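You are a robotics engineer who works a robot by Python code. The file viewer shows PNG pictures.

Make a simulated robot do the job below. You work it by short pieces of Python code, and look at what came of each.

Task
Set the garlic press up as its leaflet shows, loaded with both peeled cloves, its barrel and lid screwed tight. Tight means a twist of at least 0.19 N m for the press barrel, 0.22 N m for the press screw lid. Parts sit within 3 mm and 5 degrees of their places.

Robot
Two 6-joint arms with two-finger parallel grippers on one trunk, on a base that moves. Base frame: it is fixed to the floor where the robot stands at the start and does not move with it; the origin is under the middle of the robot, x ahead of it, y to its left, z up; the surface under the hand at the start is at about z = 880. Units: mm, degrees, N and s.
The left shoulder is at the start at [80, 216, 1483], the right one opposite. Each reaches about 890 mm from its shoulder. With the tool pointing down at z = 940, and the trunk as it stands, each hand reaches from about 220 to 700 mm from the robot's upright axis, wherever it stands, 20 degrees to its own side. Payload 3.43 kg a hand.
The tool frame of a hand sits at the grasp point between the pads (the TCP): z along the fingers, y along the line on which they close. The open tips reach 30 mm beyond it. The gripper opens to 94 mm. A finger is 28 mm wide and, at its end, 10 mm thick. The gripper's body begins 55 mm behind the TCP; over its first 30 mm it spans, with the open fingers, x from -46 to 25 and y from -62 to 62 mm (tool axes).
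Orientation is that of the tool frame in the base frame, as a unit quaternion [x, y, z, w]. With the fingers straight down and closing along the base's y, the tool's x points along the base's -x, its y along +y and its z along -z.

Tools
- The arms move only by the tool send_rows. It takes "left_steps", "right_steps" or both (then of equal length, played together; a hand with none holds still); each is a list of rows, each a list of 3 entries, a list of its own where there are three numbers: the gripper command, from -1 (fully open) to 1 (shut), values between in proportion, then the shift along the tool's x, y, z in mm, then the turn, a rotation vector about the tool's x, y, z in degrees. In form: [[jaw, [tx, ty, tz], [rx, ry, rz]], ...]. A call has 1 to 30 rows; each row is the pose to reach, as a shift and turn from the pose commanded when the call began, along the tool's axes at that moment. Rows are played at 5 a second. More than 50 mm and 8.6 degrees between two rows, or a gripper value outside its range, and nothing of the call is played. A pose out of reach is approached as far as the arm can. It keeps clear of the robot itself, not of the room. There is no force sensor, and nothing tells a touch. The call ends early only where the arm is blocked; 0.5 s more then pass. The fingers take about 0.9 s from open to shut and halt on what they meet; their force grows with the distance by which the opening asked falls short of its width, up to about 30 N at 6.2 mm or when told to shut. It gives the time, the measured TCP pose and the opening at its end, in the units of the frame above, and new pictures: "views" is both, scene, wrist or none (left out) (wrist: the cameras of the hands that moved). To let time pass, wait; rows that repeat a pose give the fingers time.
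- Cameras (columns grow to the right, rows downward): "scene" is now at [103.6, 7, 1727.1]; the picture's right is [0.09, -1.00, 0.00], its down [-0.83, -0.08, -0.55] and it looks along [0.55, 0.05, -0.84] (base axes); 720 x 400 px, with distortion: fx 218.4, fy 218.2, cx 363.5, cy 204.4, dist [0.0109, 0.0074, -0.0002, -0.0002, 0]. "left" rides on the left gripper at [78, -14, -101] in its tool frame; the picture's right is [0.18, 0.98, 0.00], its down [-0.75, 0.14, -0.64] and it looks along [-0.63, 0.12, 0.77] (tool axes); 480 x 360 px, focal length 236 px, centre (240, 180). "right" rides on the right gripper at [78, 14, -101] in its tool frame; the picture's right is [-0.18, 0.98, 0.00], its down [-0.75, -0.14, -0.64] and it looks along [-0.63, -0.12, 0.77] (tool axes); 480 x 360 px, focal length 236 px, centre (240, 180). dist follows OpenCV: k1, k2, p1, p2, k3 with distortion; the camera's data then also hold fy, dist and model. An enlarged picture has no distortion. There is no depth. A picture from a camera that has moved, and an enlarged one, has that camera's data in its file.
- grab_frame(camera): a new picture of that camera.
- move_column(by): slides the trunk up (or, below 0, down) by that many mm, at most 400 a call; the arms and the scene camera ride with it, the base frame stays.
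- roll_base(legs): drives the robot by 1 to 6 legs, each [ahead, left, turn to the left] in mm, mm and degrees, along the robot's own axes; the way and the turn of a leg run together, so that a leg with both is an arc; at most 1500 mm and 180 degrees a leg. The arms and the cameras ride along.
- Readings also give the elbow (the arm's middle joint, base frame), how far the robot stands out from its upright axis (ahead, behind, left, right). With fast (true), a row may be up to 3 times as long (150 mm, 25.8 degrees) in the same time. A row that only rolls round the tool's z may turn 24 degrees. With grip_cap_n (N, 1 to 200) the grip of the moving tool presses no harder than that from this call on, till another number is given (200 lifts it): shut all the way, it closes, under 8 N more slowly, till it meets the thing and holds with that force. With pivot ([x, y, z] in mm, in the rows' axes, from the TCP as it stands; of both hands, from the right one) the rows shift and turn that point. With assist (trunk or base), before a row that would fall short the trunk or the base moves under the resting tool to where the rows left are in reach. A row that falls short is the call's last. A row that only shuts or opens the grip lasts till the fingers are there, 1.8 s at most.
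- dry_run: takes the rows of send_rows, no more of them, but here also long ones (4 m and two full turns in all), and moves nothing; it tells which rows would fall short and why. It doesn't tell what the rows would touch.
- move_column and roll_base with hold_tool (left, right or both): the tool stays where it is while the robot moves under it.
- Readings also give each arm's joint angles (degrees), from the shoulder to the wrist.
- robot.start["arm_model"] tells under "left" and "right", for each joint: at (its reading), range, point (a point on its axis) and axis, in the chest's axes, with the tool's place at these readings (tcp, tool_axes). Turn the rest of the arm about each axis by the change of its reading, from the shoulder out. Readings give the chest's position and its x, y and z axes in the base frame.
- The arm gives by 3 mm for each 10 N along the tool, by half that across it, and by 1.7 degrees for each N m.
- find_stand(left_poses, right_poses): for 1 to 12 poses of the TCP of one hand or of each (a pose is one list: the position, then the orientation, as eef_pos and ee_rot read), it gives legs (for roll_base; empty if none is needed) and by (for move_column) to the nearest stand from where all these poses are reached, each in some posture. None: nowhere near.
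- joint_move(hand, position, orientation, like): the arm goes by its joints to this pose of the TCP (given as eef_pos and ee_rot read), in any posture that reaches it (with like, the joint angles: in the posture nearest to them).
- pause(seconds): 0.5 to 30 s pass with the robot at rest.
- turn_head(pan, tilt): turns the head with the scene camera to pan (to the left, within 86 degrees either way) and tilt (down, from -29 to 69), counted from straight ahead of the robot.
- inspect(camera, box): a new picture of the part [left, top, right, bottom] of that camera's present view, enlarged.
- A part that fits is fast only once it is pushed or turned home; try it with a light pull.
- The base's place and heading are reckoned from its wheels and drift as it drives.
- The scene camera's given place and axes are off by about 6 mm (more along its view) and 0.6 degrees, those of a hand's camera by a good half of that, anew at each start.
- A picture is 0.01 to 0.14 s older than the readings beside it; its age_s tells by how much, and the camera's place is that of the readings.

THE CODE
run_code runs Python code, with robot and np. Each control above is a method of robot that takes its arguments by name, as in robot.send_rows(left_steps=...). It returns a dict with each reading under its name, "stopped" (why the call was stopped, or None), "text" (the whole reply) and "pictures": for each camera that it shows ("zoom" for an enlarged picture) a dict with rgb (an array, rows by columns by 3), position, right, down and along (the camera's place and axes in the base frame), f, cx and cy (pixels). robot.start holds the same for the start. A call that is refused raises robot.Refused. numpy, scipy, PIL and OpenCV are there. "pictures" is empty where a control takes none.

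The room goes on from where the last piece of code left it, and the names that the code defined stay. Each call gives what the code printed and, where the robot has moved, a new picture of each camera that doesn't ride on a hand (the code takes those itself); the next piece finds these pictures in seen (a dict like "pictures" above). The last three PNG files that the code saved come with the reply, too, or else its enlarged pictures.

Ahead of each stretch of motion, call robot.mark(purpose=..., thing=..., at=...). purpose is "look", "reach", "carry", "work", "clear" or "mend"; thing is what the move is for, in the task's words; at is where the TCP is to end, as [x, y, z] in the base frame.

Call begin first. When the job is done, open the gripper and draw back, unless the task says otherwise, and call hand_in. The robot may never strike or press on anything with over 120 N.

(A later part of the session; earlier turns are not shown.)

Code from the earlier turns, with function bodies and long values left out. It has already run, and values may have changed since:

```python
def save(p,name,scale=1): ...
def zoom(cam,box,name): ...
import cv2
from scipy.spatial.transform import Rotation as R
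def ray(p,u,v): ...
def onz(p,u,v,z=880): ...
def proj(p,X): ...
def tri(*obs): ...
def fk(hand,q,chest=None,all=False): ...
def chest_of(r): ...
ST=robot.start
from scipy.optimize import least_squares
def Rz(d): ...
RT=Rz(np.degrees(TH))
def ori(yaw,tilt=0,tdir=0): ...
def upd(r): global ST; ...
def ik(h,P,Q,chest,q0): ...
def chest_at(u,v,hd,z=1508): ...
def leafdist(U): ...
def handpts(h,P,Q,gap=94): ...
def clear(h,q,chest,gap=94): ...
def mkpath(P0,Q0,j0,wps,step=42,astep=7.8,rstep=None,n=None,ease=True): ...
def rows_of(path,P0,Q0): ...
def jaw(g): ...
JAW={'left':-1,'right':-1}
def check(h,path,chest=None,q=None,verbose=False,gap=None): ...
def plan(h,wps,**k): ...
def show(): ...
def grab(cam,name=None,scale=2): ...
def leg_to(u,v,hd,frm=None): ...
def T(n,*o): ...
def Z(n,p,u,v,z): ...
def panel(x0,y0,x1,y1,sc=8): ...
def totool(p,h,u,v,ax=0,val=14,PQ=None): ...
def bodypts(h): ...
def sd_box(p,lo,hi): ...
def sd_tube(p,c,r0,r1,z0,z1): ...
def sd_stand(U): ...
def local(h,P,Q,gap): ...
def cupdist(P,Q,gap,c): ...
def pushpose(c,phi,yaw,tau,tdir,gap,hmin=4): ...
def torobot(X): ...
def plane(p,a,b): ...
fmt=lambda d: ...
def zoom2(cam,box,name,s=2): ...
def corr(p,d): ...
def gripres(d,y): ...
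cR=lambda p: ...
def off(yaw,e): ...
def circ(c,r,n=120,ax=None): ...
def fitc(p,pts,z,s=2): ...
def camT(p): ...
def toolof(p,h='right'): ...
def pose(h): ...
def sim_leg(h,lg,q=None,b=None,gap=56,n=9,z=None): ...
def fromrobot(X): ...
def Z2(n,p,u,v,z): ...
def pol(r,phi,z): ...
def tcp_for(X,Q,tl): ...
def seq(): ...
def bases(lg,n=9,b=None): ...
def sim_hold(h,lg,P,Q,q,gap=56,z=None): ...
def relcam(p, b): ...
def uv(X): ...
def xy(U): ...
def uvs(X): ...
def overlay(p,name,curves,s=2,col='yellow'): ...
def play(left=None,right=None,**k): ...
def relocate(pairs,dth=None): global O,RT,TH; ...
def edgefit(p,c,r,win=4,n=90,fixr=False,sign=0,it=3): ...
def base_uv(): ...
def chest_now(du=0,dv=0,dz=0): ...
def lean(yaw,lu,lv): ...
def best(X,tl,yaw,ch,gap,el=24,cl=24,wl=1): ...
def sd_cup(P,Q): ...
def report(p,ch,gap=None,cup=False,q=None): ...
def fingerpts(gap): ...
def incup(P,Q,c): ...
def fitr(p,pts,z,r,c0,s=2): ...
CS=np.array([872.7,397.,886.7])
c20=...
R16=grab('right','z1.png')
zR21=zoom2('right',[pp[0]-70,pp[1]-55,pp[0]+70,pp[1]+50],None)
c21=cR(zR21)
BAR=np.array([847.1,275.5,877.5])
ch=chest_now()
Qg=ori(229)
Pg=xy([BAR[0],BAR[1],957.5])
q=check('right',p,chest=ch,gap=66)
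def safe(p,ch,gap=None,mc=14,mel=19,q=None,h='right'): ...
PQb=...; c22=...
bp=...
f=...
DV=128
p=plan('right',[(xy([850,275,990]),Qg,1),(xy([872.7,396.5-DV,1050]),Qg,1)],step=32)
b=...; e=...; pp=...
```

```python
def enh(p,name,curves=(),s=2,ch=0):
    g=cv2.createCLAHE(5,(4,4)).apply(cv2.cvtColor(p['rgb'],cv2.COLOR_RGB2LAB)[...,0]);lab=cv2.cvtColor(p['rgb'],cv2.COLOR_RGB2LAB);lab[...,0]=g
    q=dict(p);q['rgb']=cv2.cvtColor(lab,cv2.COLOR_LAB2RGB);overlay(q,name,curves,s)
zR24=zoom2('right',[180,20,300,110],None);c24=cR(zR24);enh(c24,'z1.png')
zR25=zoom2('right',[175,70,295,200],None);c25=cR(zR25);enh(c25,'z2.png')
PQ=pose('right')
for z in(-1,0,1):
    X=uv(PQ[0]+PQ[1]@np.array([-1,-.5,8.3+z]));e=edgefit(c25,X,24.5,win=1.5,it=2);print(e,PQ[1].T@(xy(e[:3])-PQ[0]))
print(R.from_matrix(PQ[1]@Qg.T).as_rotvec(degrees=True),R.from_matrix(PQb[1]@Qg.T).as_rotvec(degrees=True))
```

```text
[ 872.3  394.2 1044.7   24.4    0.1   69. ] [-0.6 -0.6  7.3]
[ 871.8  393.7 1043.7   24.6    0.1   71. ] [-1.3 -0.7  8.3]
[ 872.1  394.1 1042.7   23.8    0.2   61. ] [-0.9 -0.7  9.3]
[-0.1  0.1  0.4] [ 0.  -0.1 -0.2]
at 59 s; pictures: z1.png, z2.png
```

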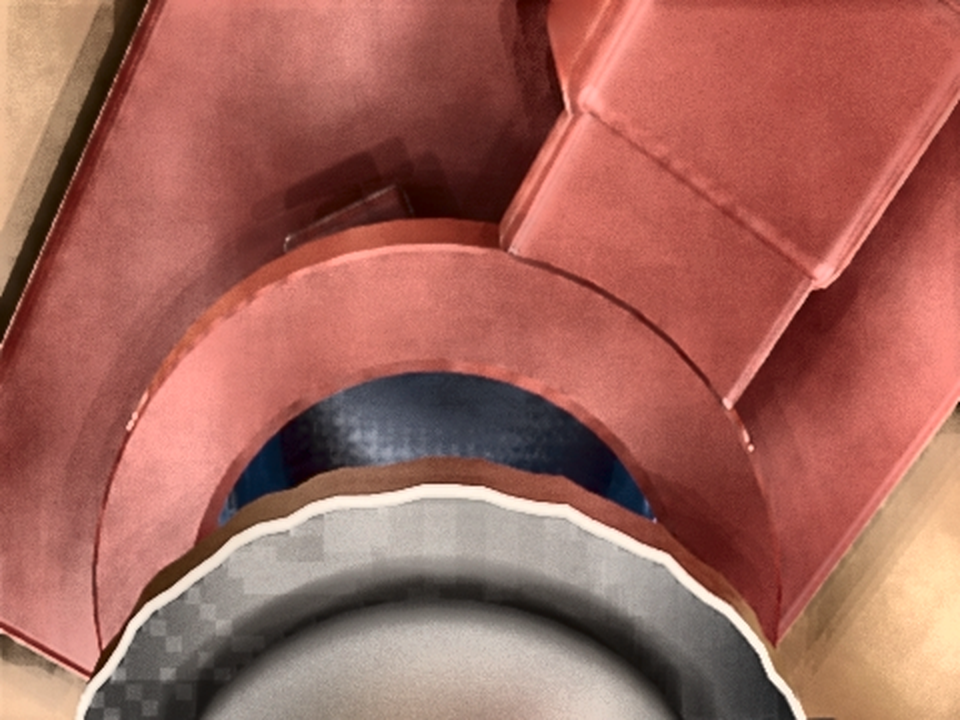

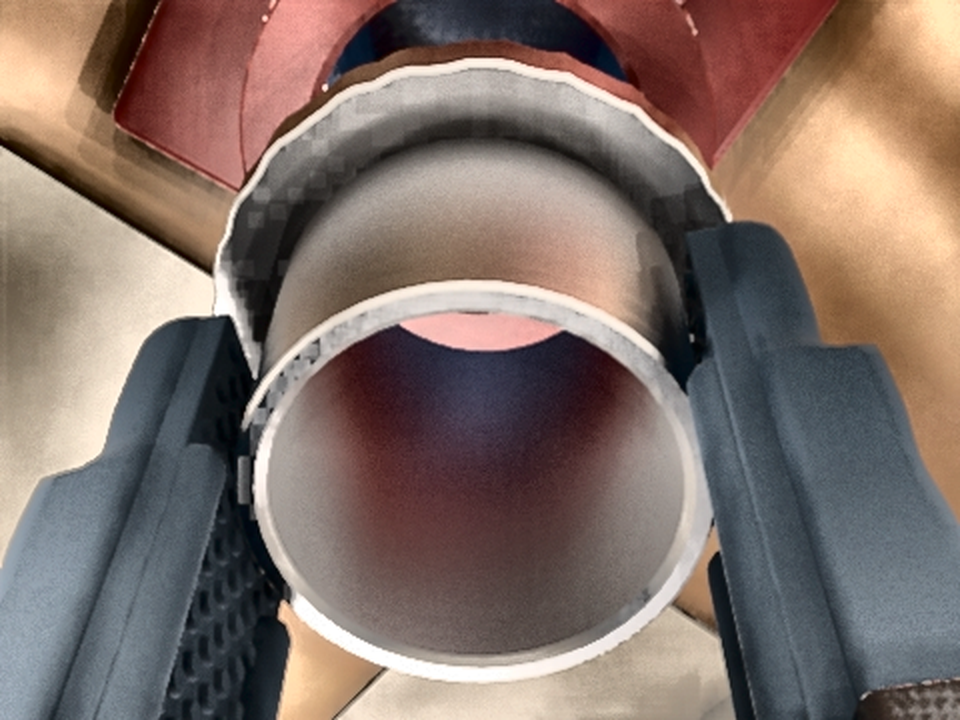

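```python
op=[(100,640),(95,560),(107,480),(135,415),(190,340),(290,270),(400,244),(510,252),(620,303),(700,375),(750,450),(775,540),(780,600)]
ip=[(220,520),(260,448),(340,390),(430,371),(520,385),(600,437),(655,515)]
for z in(948,949.5,951): print(fitc(c24,op,z),fitr(c24,ip,z-1.5,25.5,CS))
f=fitc(c24,op,949.5);RING=f[:3].copy()
BT=np.array([-1.2,-.65,8.3])
Pi=lambda ztop:tcp_for([RING[0],RING[1],ztop],Qg,BT)
p=plan('right',[(Pi(RING[2]+78),Qg,1),(Pi(RING[2]+46),Qg,1)],step=9)
if safe(p,chest_now(),50):
    play(right=p)
    R19=grab('right','z1.png');zR26=zoom2('right',[160,60,310,172],None);c26=cR(zR26);enh(c26,'z2.png')
    zS13=zoom2('scene',[415,175,475,230],'z3.png')
```

```text
[870.9 394.2 948.   37.3   0.3] [871.  393.9 946.5  25.5   0.2]
[871.4 394.5 949.5  37.    0.3] [871.3 394.1 948.   25.5   0.1]
[871.8 394.8 951.   36.7   0.3] [871.6 394.3 949.5  25.5   0.2]
rows 7 ok True err 0.0 min elbow 42.5 clear [61.  46.3 77.6 42.7] j5 -95..-86 j7 -165..-165 j1 6..6
right at [ 872.4  397.1 1006. ] err [-0.2  2.2  2.2] rot err [-0.3  0.2 -0.2] gap 48.7 q [5.7, 43.5, 0.0, 42.4, -0.1, -86.4, -164.9] chest z 1506.6
at 61 s; pictures: scene, z1.png, z2.png, z3.png
```

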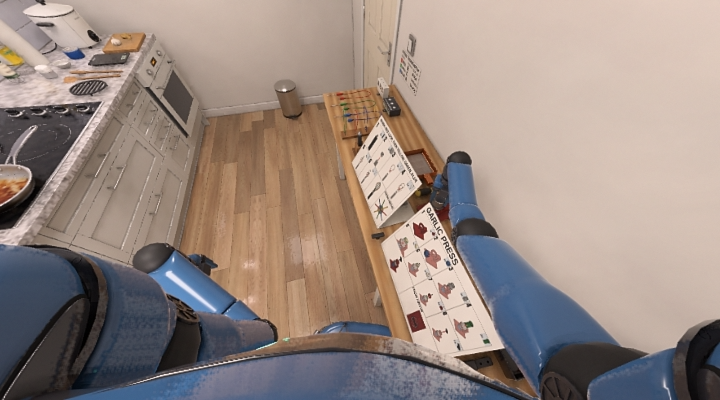

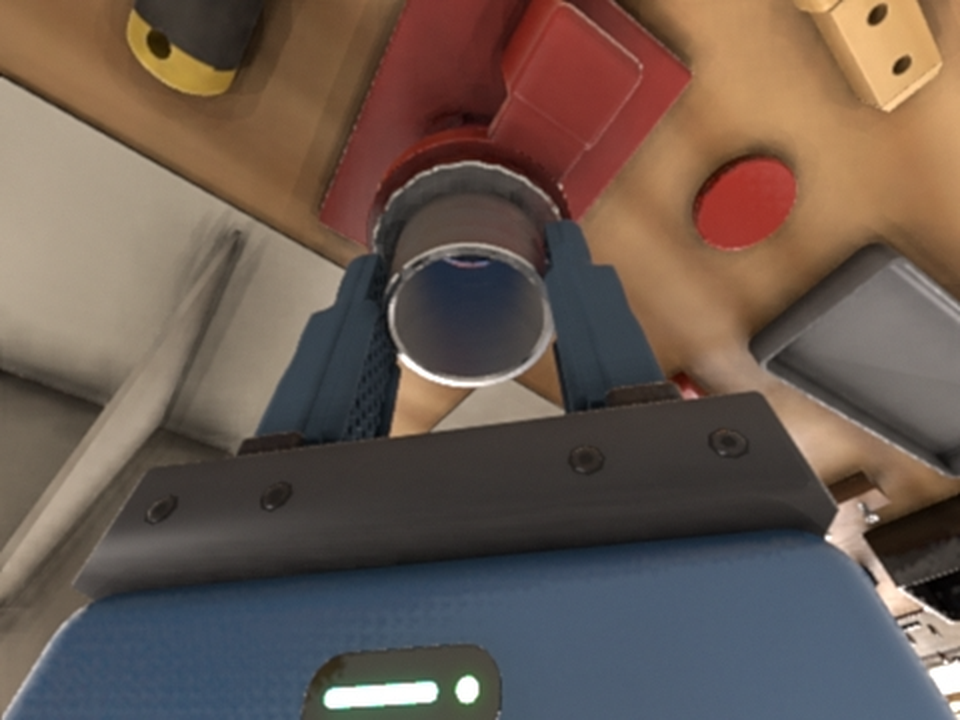

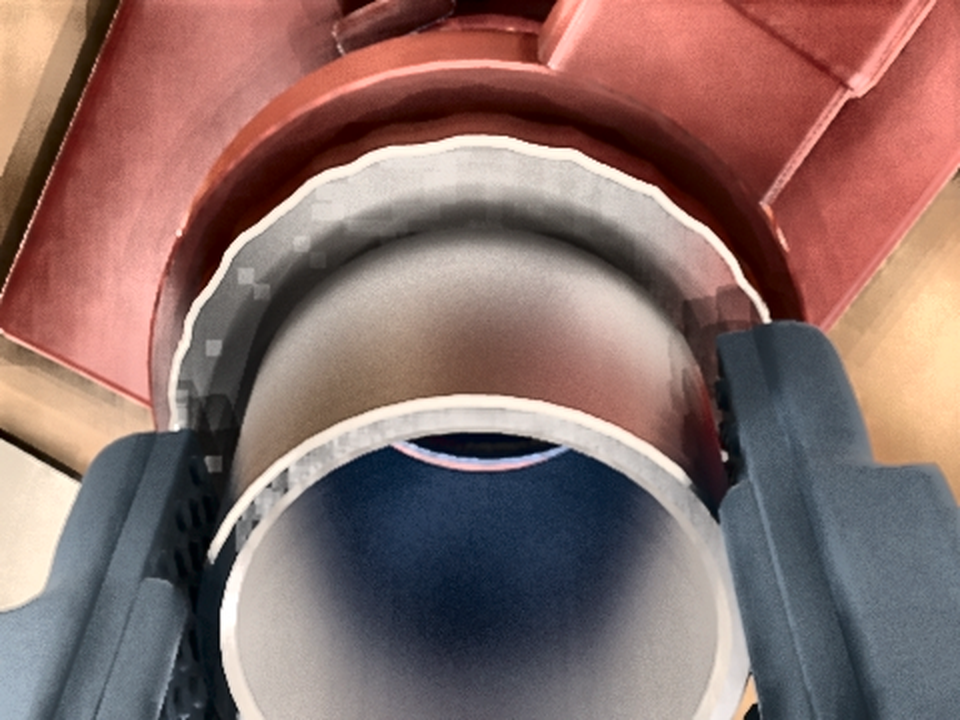

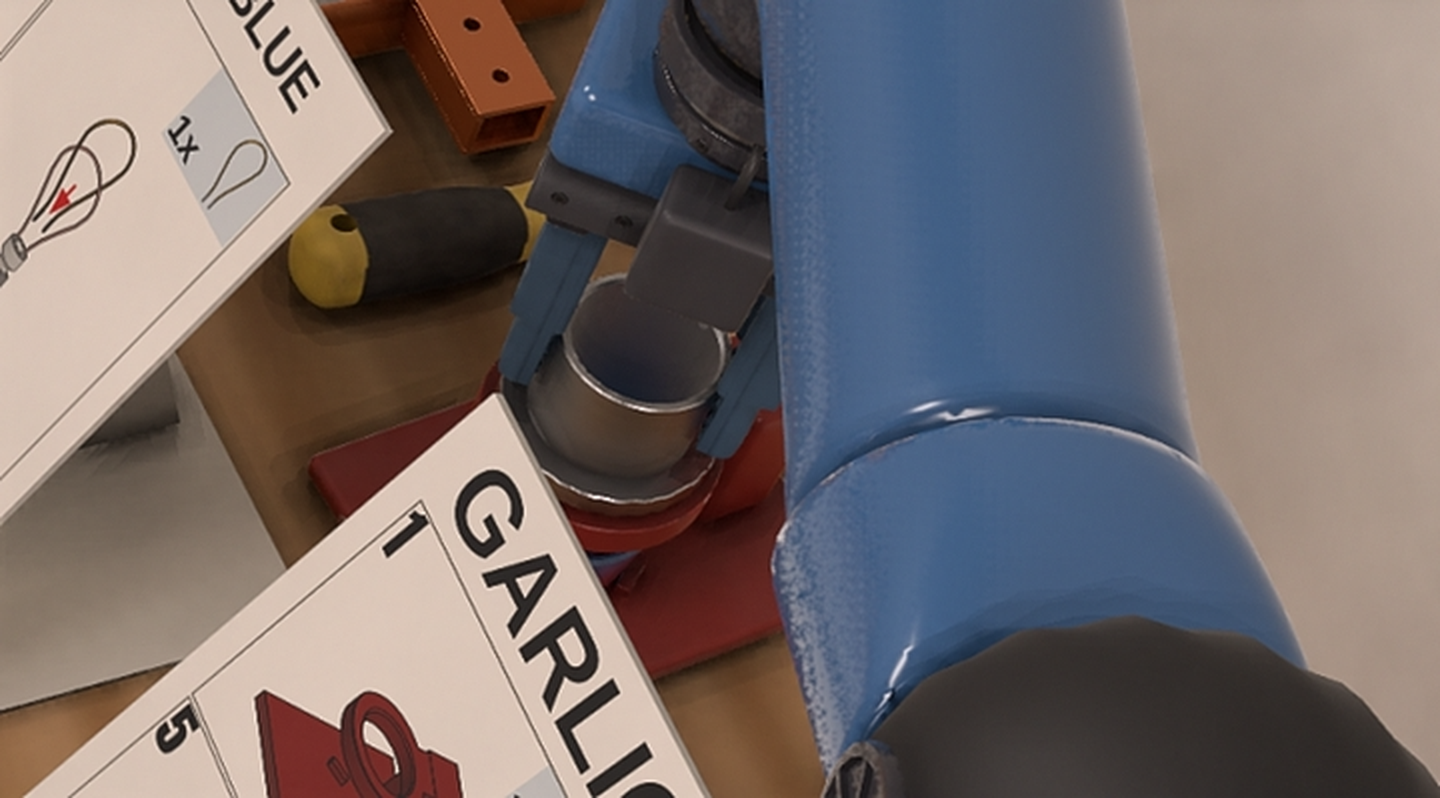

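```python
op=[(152,400),(153,320),(178,235),(230,160),(330,88),(450,62),(550,68),(660,115),(760,200),(795,275)]
PQ=pose('right')
for z in(949,951,953):
    f=fitc(c26,op,z);print(f,PQ[1].T@(xy(f[:3])-PQ[0]))
S5=grab('scene')
def screw(deg,dz,step=20,jw=1,c=(-0.6,0.),dz0=None):
    n=int(np.ceil(abs(deg)/step));rows=[]
    for i in range(1,n+1):
        a=deg*i/n;rows.append([jw,[0,0,float(dz*i/n if dz0 is None else dz0+(dz-dz0)*i/n)],[0,0,float(a)]])
    return rows
def yaw_of(Q): x=RT.T@Q[:,0];return np.degrees(np.arctan2(-x[1],-x[0]))%360
def roll(deg,dz,**k):
    # rotation vectors past 180 degrees are fine: rows are relative to the call's start
    piv=k.pop('pivot',[-0.6,0,0]);cap=k.pop('cap',None);ex={} if cap is None else dict(grip_cap_n=cap)
    r=upd(robot.send_rows(right_steps=screw(deg,dz,**k),pivot=piv,**ex));P,Q=pose('right')
    print('at',uv(P),'yaw %.1f'%yaw_of(Q),'tilt',RT.T@Q[:,2]*57.3,'gap',r['right_finger_gap'],'q',r['right_joint angles']);return r
print('yaw',yaw_of(PQ[1]))
robot.mark(purpose='work',thing='press barrel',at=[float(x) for x in xy([872,396,1000])])
try: roll(90,4,dz0=2.5)
except robot.Refused as ex: print('refused',ex)
R20=grab('right','z1.png');zR27=zoom2('right',[160,60,310,172],None);c27=cR(zR27);enh(c27,'z2.png')
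zS14=zoom2('scene',[415,175,475,230],'z3.png')
```

```text
[869.9 395.5 949.   37.2   0.4] [-2.6 -0.9 57.1]
[870.7 396.1 951.   36.7   0.4] [-1.6 -0.6 55.1]
[871.5 396.7 953.   36.3   0.4] [-0.6 -0.4 53. ]
yaw 228.84900652522893
refused row 1 steps farther than a row can; nothing moved
at 61 s; pictures: scene, z1.png, z2.png, z3.png
```

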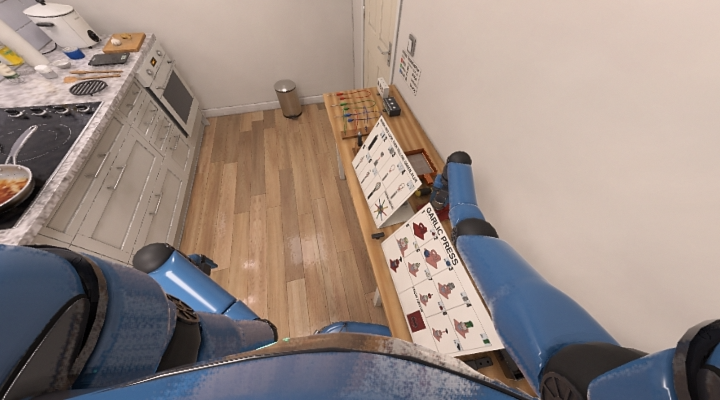

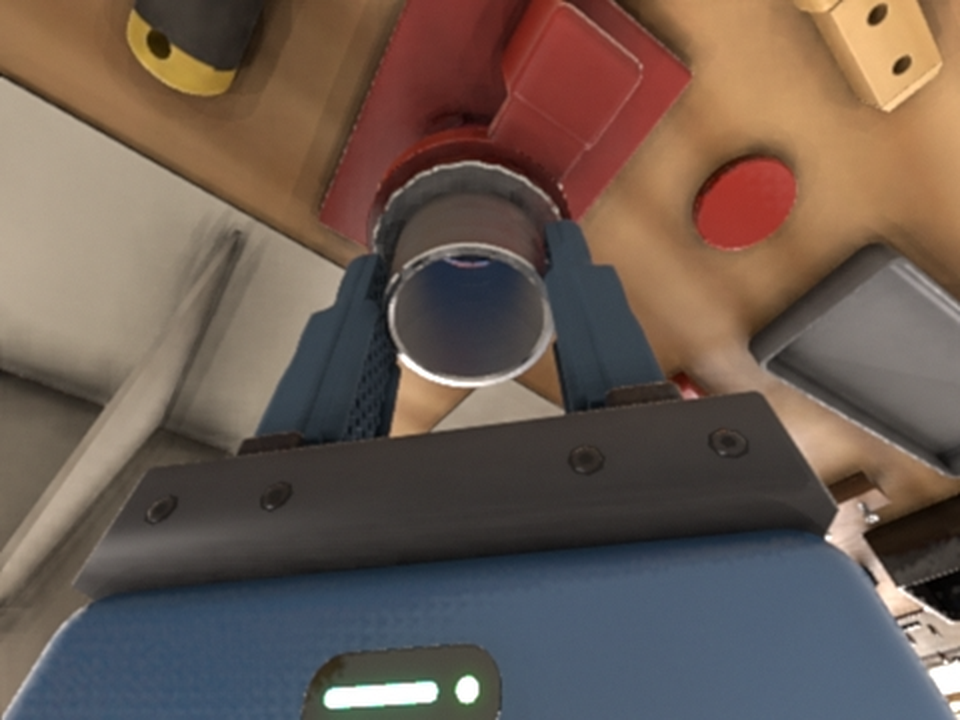

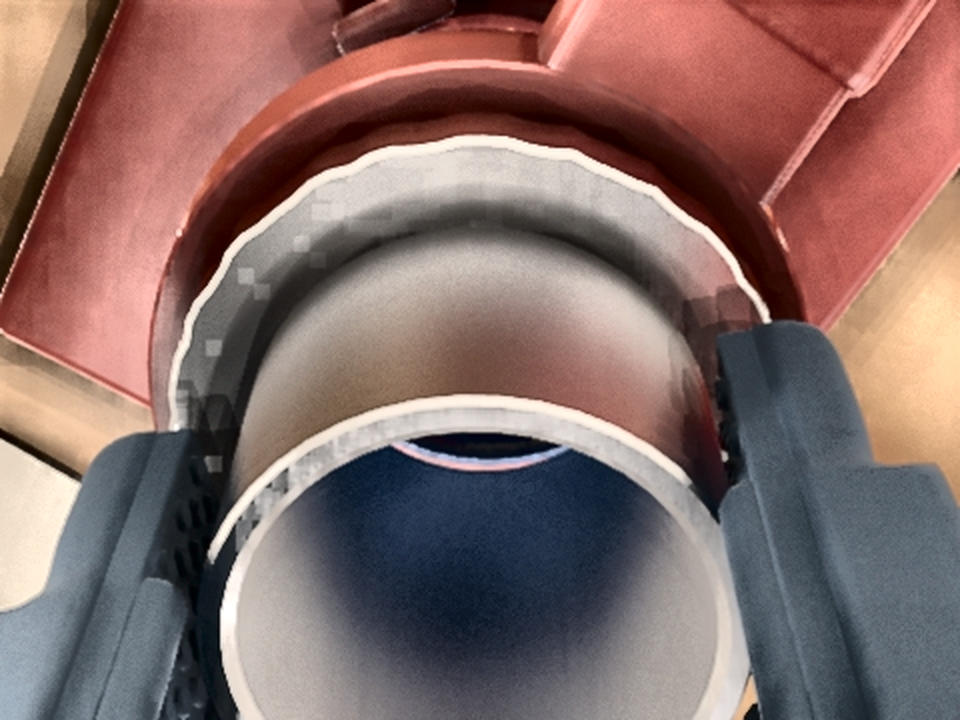

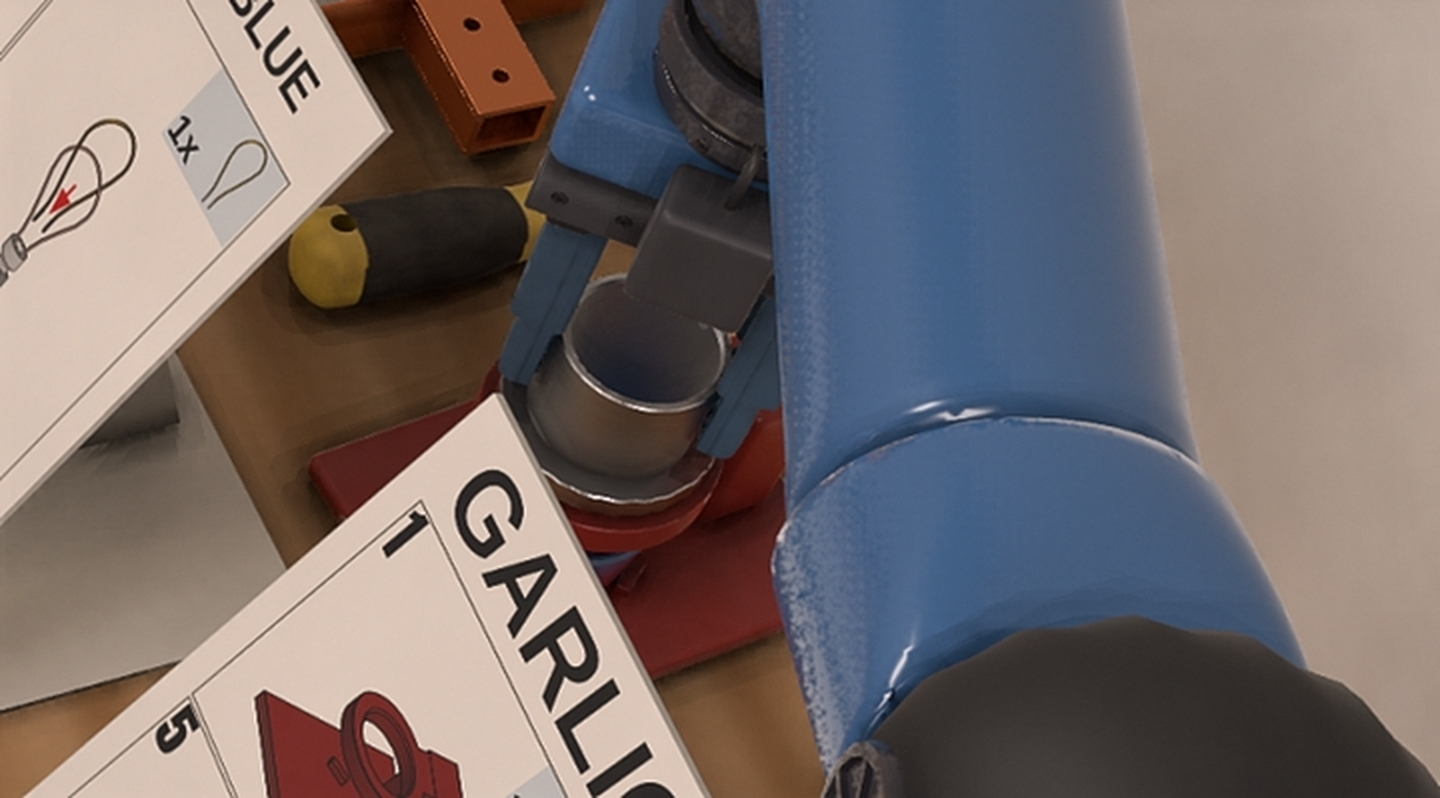

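```python
def roll(deg,dz=0,step=20,jw=1,cap=None,hold=0):
    rows=[[jw,[0,0,float(dz)],[0,0,0]]] if dz else []
    n=int(np.ceil(abs(deg)/step))
    rows+=[[jw,[0,0,float(dz)],[0,0,float(deg*i/n)]] for i in range(1,n+1)]
    rows+=[rows[-1]]*hold
    ex={} if cap is None else dict(grip_cap_n=cap)
    r=upd(robot.send_rows(right_steps=rows,**ex));P,Q=pose('right');JAW['right']=jw
    print('at',uv(P),'yaw %.1f'%yaw_of(Q),'tilt',RT.T@Q[:,2]*57.3,'gap',r['right_finger_gap'],'q',r['right_joint angles']);return r
roll(90,4)
R20=grab('right','z1.png');zR27=zoom2('right',[160,60,310,172],None);c27=cR(zR27);enh(c27,'z2.png')
zS14=zoom2('scene',[415,175,475,230],'z3.png')
```

```text
at [ 875.4  394.  1002.2] yaw 139.3 tilt [  0.3  -0.4 -57.3] gap 48.2 q [5.7, 43.5, 0.0, 42.1, -0.5, -86.0, -75.4]
at 63 s; pictures: scene, z1.png, z2.png, z3.png
```

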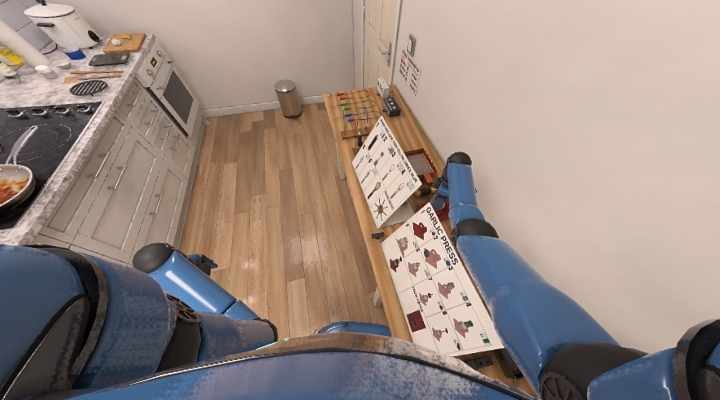

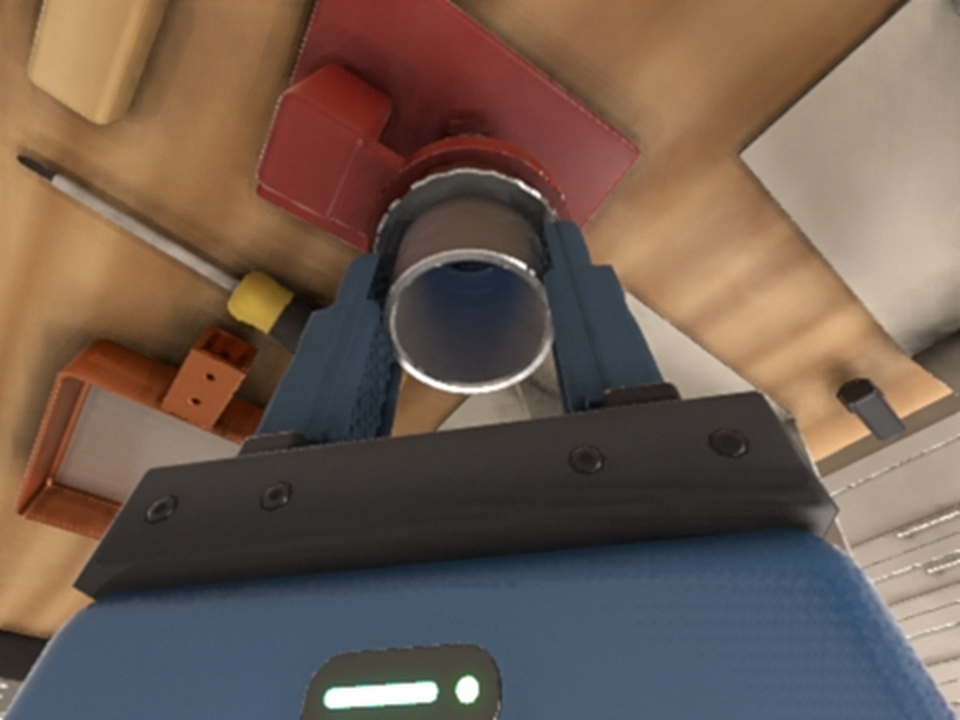

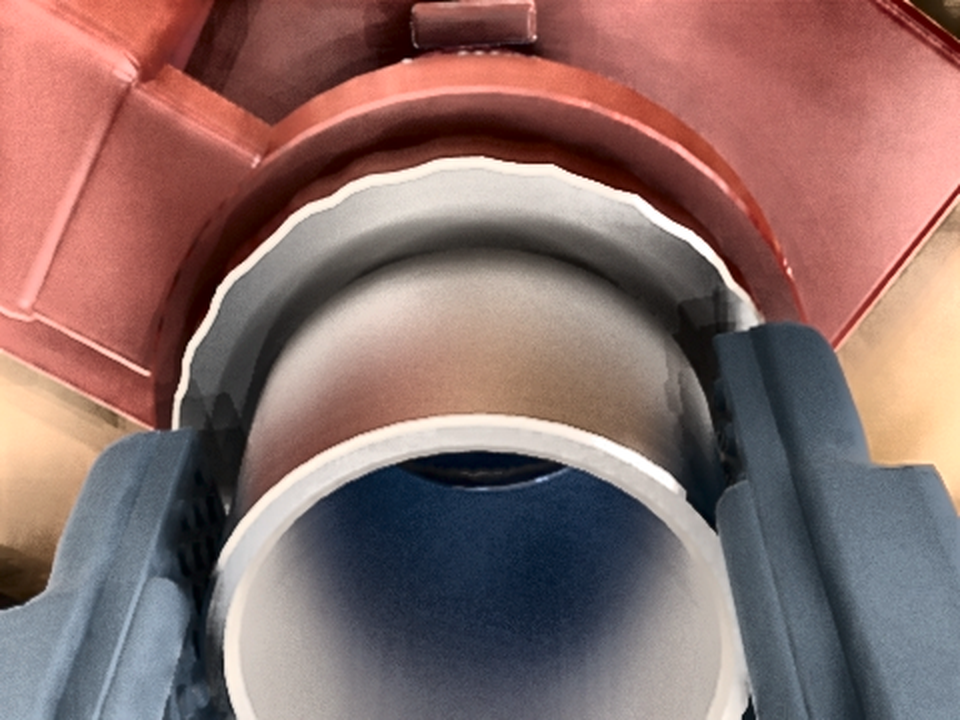

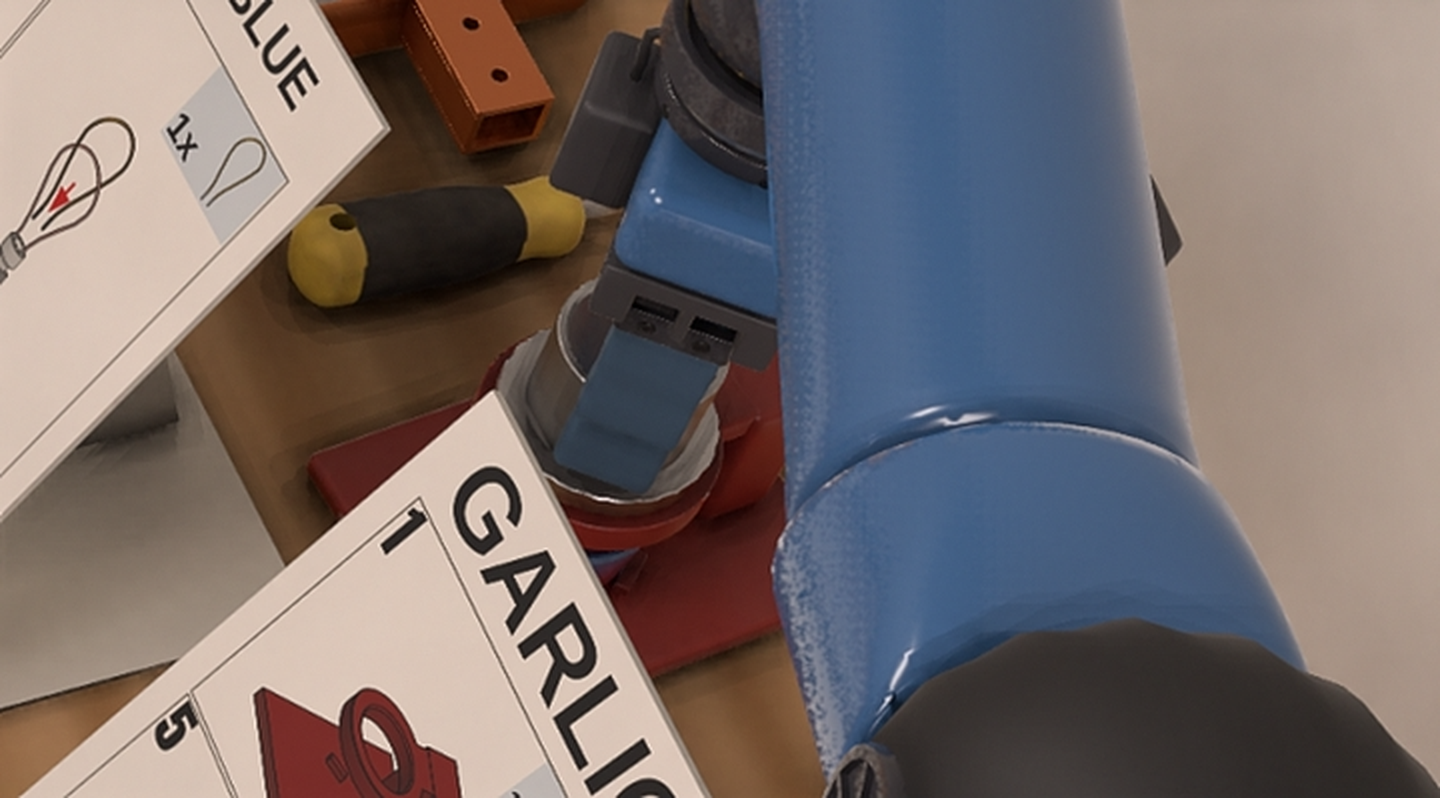

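```python
def toolcam(p):
    P,Q=toolof(p);c=cR(p);q=dict(c);q.update(position=Q.T@(c['position']-P),right=Q.T@c['right'],down=Q.T@c['down'],along=Q.T@c['along']);return q
def tfit(p,pts,r,z0,s=2):
    """level circle of radius r in the tool frame"""
    q=toolcam(p)
    def f(x):
        X=np.array([onz(q,u/s,v/s,x[2])[:2] for u,v in pts]);return np.linalg.norm(X-x[:2],axis=1)-r
    k=least_squares(f,[0.,0,z0]);return np.r_[k.x,np.abs(k.fun).max()]
def edge_at(p,col,r0,r1,sign=1):
    g=cv2.GaussianBlur(p['rgb'].astype(np.float32),(0,0),0.7)[:,col//2-3:col//2+4].mean((1,2));d=sign*np.diff(g)[r0//2:r1//2];i=d.argmax()
    o=0.5*(d[i-1]-d[i+1])/(d[i-1]-2*d[i]+d[i+1]);return 2*(r0//2+i+o+1)
def gapz(p,rows):
    """heights (tool z) of ring edge and flange edge from their near apexes, the axis taken from the barrel's rim"""
    q=toolcam(p);out=[]
    o,d=ray(q,240,rows[2]/2);o2,d2=ray(q,240,rows[1]/2);o3,d3=ray(q,240,rows[0]/2)
    # rim apex at radius 24.6, height z; flange apex at radius 32.5, height z+36; same axis x0
    A=np.array([[d[0]/d[2],-1],[d2[0]/d2[2],-1]]);b=np.array([24.6-o[0]+o[2]*d[0]/d[2],32.5-o[0]+(o[2]-36)*d2[0]/d2[2]])
    z,x0=np.linalg.solve(A,b);zr=o[2]+(x0+36.85-o[0])*d3[2]/d3[0]
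    return np.array([x0,z,zr,zr-z-42])
for z_,a in((zR26,(62,135,395)),(zR27,(89,158,414))):
    rows=[edge_at(z_,480,a[0]-12,a[0]+14,-1),edge_at(z_,480,a[1]-12,a[1]+12),edge_at(z_,480,a[2]-12,a[2]+12)];print(np.round(rows,1),gapz(z_,rows))
ch=chest_now();P,Q=pose('right')
safe([(P,Q@Rz(a),1) for a in range(0,245,20)],ch,50)
```

```text
[ 67.3 136.3 396.1] [-1.2  6.  47.5 -0.5]
[ 92.7 158.  415.3] [-3.6  7.8 48.5 -1.2]
rows 13 ok True err 0.0 min elbow 42.2 clear [65.5 45.6 79.8 23.8] j5 -86..-86 j7 -75..165 j1 6..6
at 63 s; pictures: none, as the robot has not moved
```

```python
roll(160,1)
R21=grab('right','z1.png');zR28=zoom2('right',[160,60,310,172],None);c28=cR(zR28);enh(c28,'z2.png')
zS15=zoom2('scene',[415,175,475,230],'z3.png')
```

```text
at [872.3 397.6 999.7] yaw 339.3 tilt [ -0.   -0.1 -57.3] gap 48.1 q [5.6, 43.5, 0.0, 41.5, -0.1, -85.2, 84.8]
at 65 s; pictures: scene, z1.png, z2.png, z3.png
```

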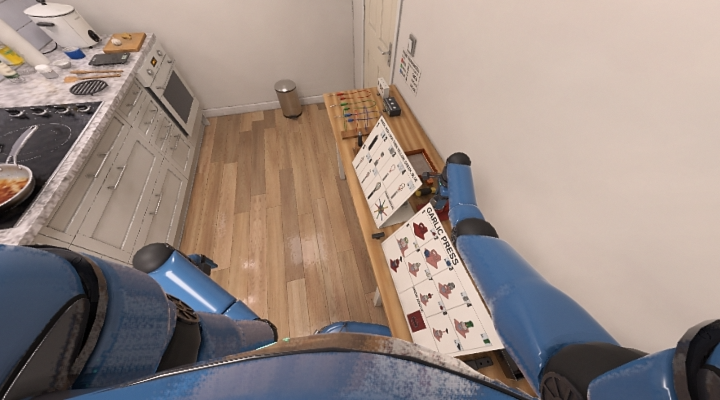

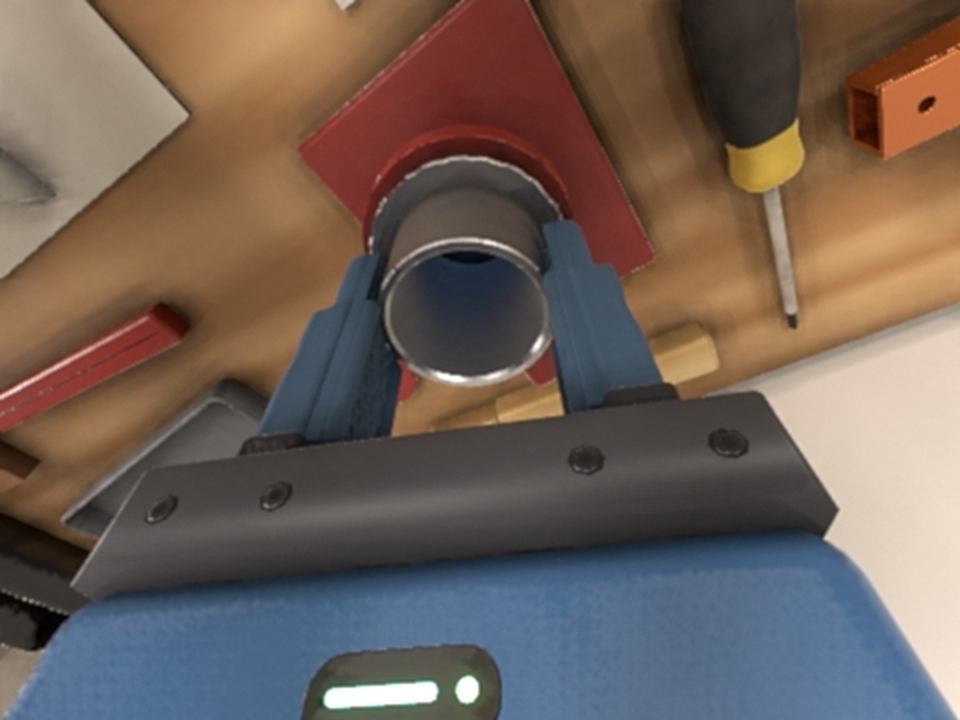

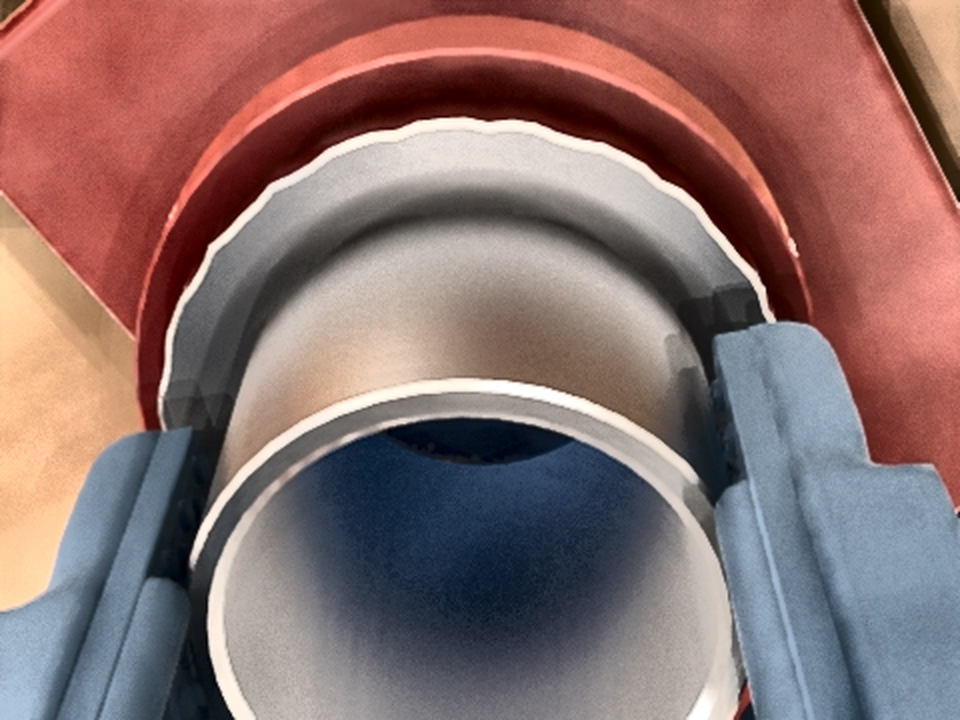

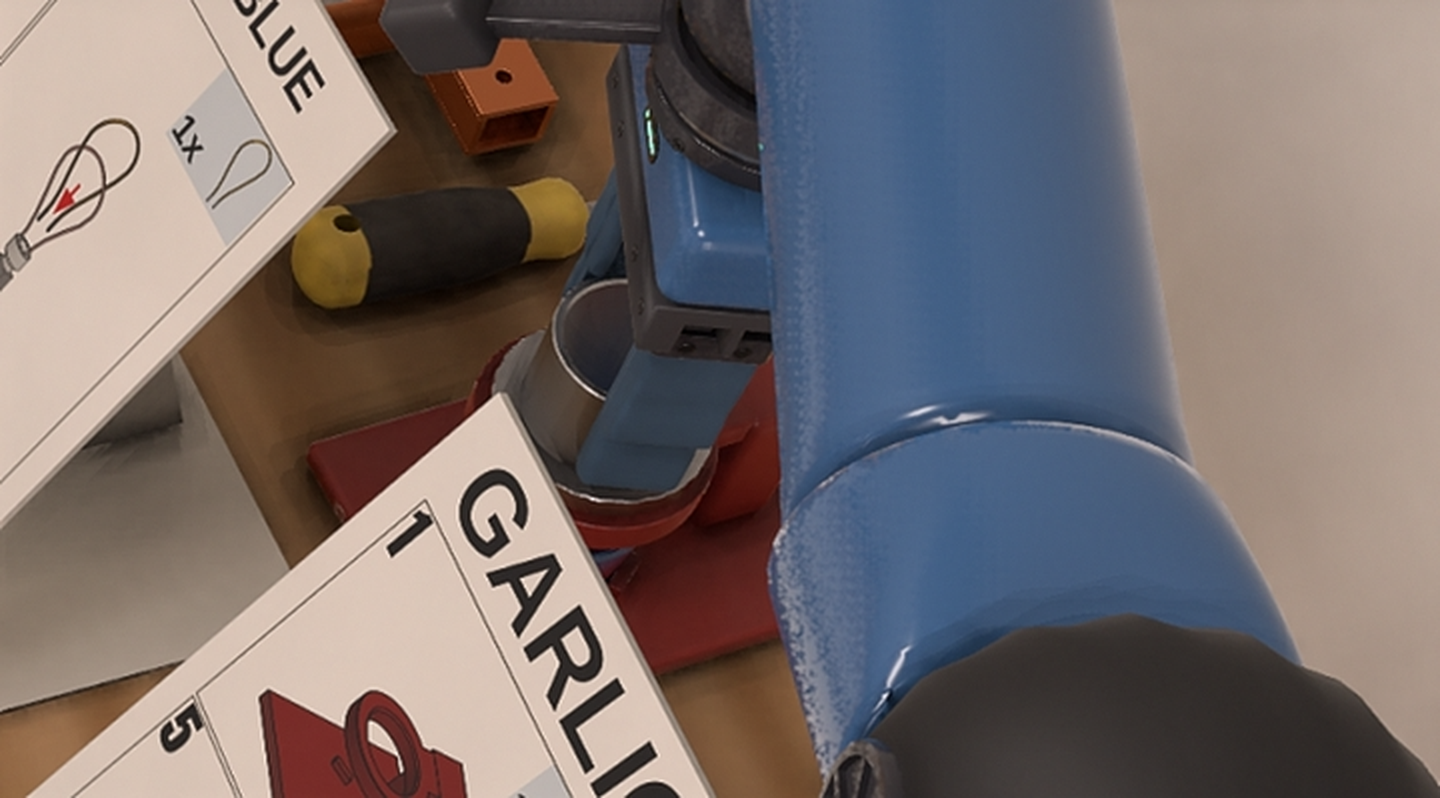

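```python
def edgeline(p,a,b,z,s=2):
    A=uv(onz(p,a[0]/s,a[1]/s,z));B=uv(onz(p,b[0]/s,b[1]/s,z));return np.degrees(np.arctan2((B-A)[1],(B-A)[0])),A
print('R19 left edge',edgeline(cR(R19),(320,215),(407,0),887),'foot',edgeline(cR(R19),(340,266),(0,76),881))
print('R20 right edge',edgeline(cR(R20),(638,152),(450,0),887),'foot',edgeline(cR(R20),(738,155),(905,0),881))
print('R21 front edge',edgeline(cR(R21),(299,150),(462,0),887),'left',edgeline(cR(R21),(530,0),(654,260),887),'foot',edgeline(cR(R21),(190,116),(0,280),881))
print(tfit(zR26,op,36.85,55),tfit(zR26,[(210,560),(260,478),(350,420),(480,395),(600,420),(690,478)],24.6,8), tfit(zR26,[(170,400),(185,325),(255,228),(325,175),(395,148),(480,135),(575,148),(655,185),(722,248),(768,310)],32.7,44))
print(tfit(zR27,[(152,390),(165,300),(215,210),(262,160),(350,112),(460,89),(580,105),(690,158),(770,248),(802,320)],36.85,55),tfit(zR27,[(172,410),(185,352),(222,285),(300,208),(385,172),(470,158),(555,167),(640,195),(700,238),(752,300)],32.7,44))
print(tfit(zR28,[(137,390),(140,310),(172,215),(240,135),(350,68),(480,46),(600,66),(710,135),(780,220),(812,310)],36.85,55),tfit(zR28,[(160,400),(168,330),(210,246),(272,184),(350,140),(440,118),(525,122),(605,145),(685,192),(765,292)],32.7,44))
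```

```text
R19 left edge (np.float64(7.280711056494321), array([813.1, 443.7, 887. ])) foot (np.float64(92.85301937718941), array([790.3, 422.6, 881. ]))
R20 right edge (np.float64(5.558453862846733), array([828. , 337.3, 887. ])) foot (np.float64(-89.08436581857569), array([789.2, 309.8, 881. ]))
R21 front edge (np.float64(94.74064861290685), array([821.1, 341.5, 887. ])) left (np.float64(2.7357088484217935), array([826.5, 449.9, 887. ])) foot (np.float64(-90.02911451981855), array([787.8, 309.3, 881. ]))
[-1.8 -0.7 55.3  0.4] [-2.1 -0.5  9.2  0.1] [-1.2 -0.3 43.2  0.3]
[-4.1 -1.  54.1  0.2] [-2.6 -0.4 41.6  0.2]
[ 0.5 -0.5 50.9  0.2] [ 1.  -0.4 41.7  0.1]
at 65 s; pictures: none, as the robot has not moved
```

```python
roll(80,2)
R22=grab('right','z1.png');zR29=zoom2('right',[160,60,310,172],None);c29=cR(zR29);enh(c29,'z2.png')
zS16=zoom2('scene',[415,175,475,230],'z3.png')
```

```text
at [873.  399.9 996.1] yaw 259.4 tilt [ -0.    0.1 -57.3] gap 48.7 q [5.6, 43.8, 0.0, 40.5, 0.1, -84.1, 164.7]
at 67 s; pictures: scene, z1.png, z2.png, z3.png
```

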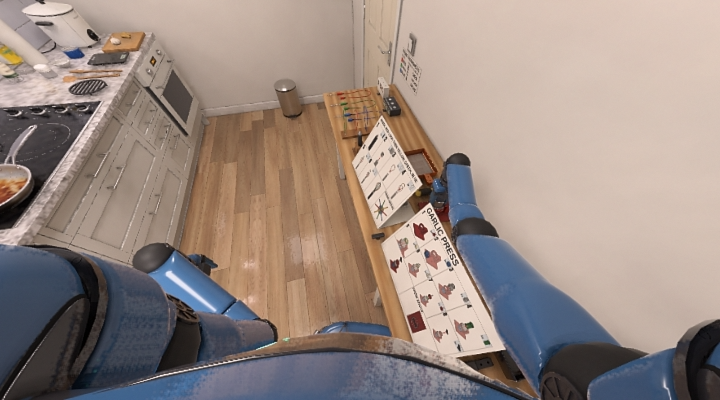

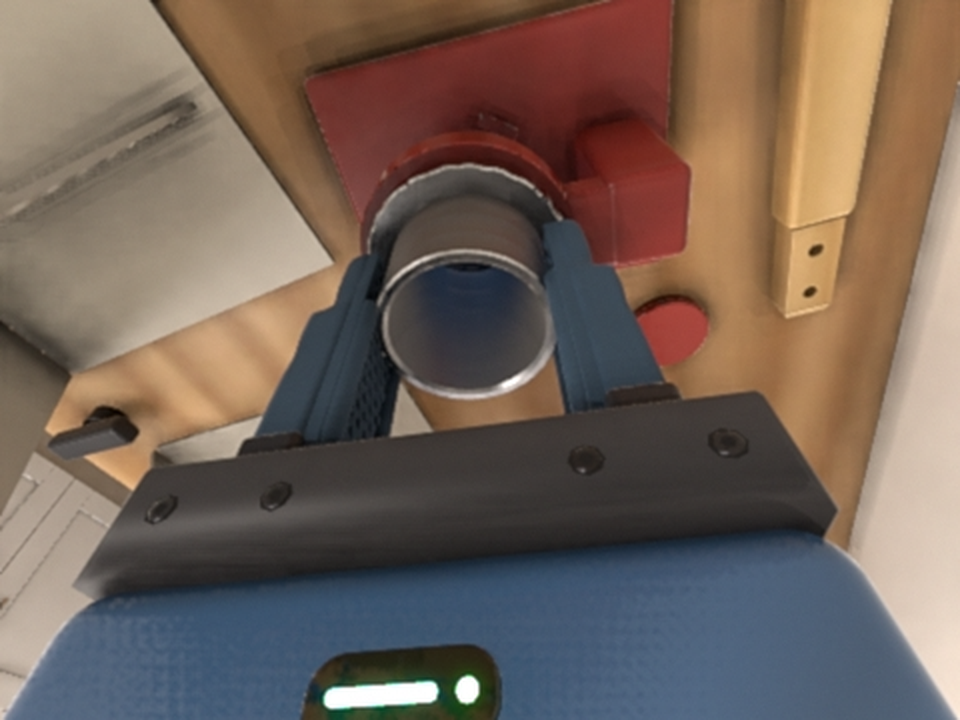

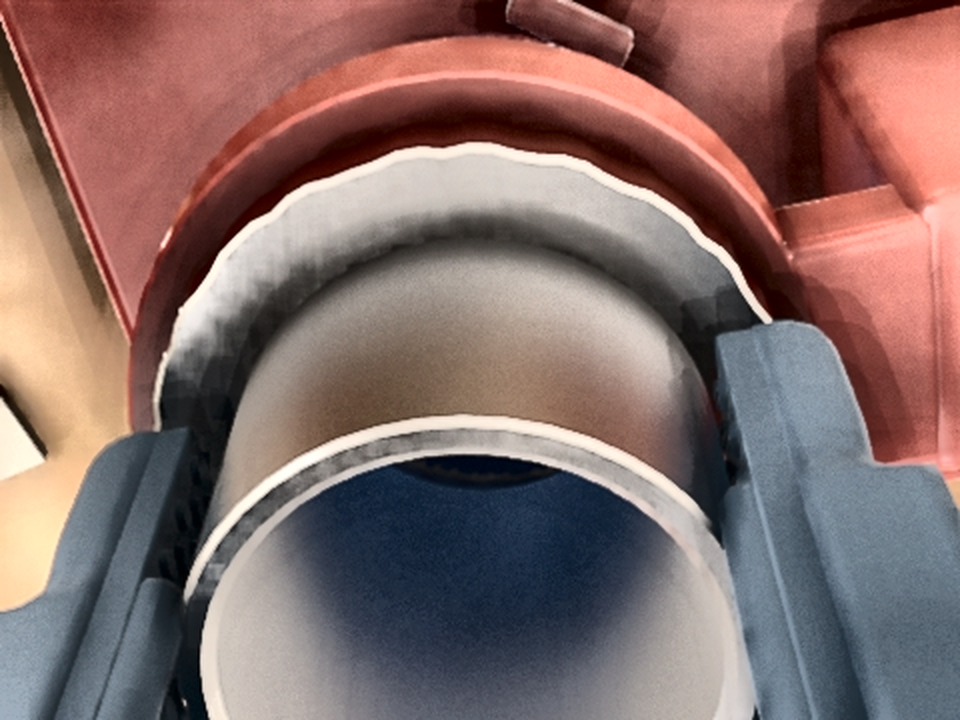

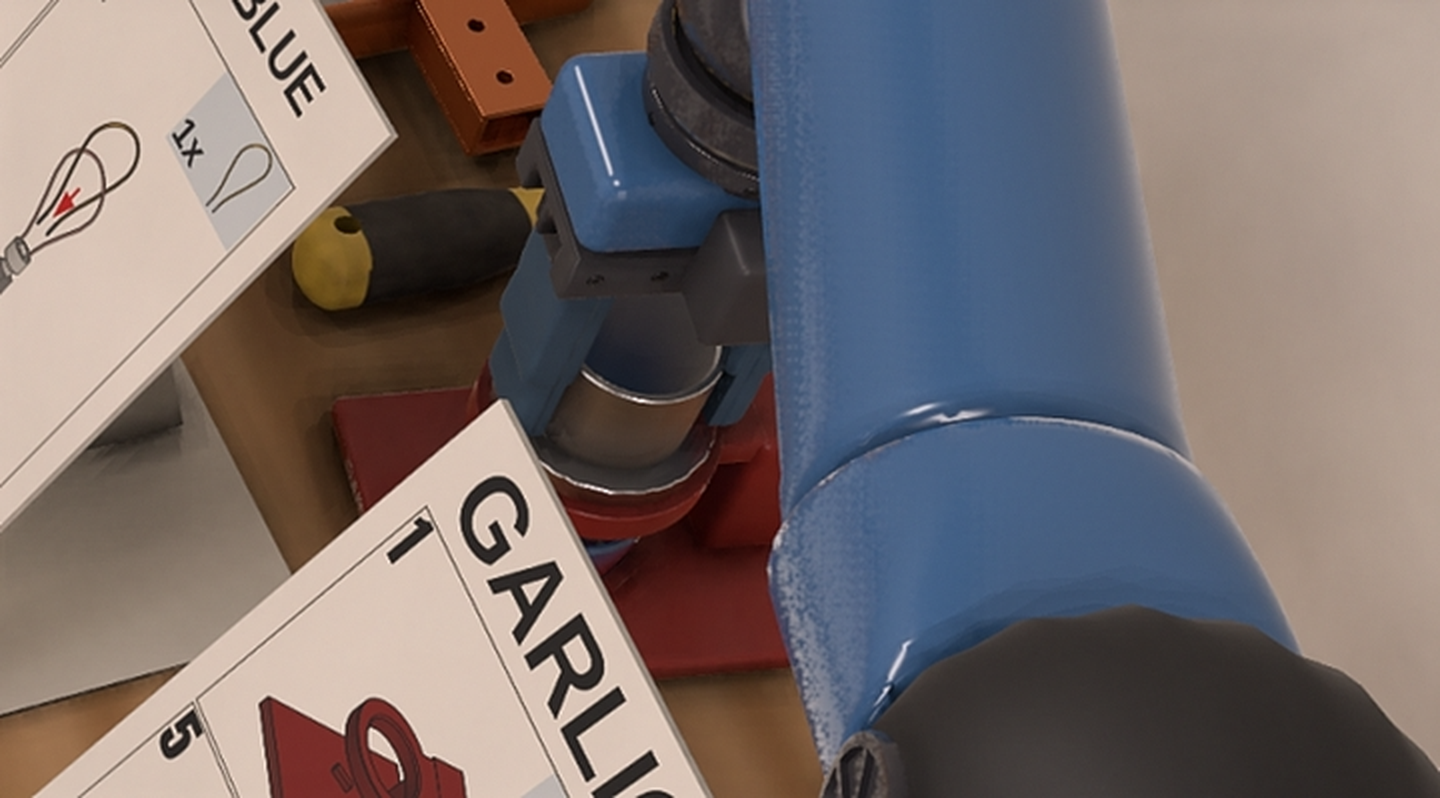

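```python
print('R22 left edge',edgeline(cR(R22),(306,78),(605,0),887),'foot',edgeline(cR(R22),(333,262),(152,0),881))
print(tfit(zR29,[(130,400),(135,320),(165,240),(235,160),(340,98),(480,71),(600,92),(700,155),(780,240)],36.85,55),tfit(zR29,[(155,410),(162,355),(222,250),(305,187),(400,150),(480,143),(565,155),(645,192),(715,245),(768,315)],32.7,44))
jo=jaw(64);rows=[[jo,[0,0,0],[0,0,0]]]+[[jo,[0,0,0],[0,0,-20.*i]] for i in range(1,6)]
r=upd(robot.send_rows(right_steps=rows));JAW['right']=jo;P,Q=pose('right');print(uv(P),yaw_of(Q),r['right_joint angles'],r['right_finger_gap'])
R23=grab('right','z1.png');zR30=zoom2('right',[150,50,330,215],None);c30=cR(zR30);enh(c30,'z2.png')
zS17=zoom2('scene',[415,175,475,230],'z3.png')
```

```text
R22 left edge (np.float64(-8.713840579245867), array([828.5, 462.4, 887. ])) foot (np.float64(91.98266927000036), array([792.4, 388.3, 881. ]))
[-0.6 -0.8 46.6  0.3] [ 0.1 -0.7 37.6  0.2]
[873.3 398.3 997.1] 359.120401213925 [5.5, 43.5, 0.0, 41.0, -0.4, -84.8, 65.0] 63.7
at 70 s; pictures: scene, z1.png, z2.png, z3.png
```

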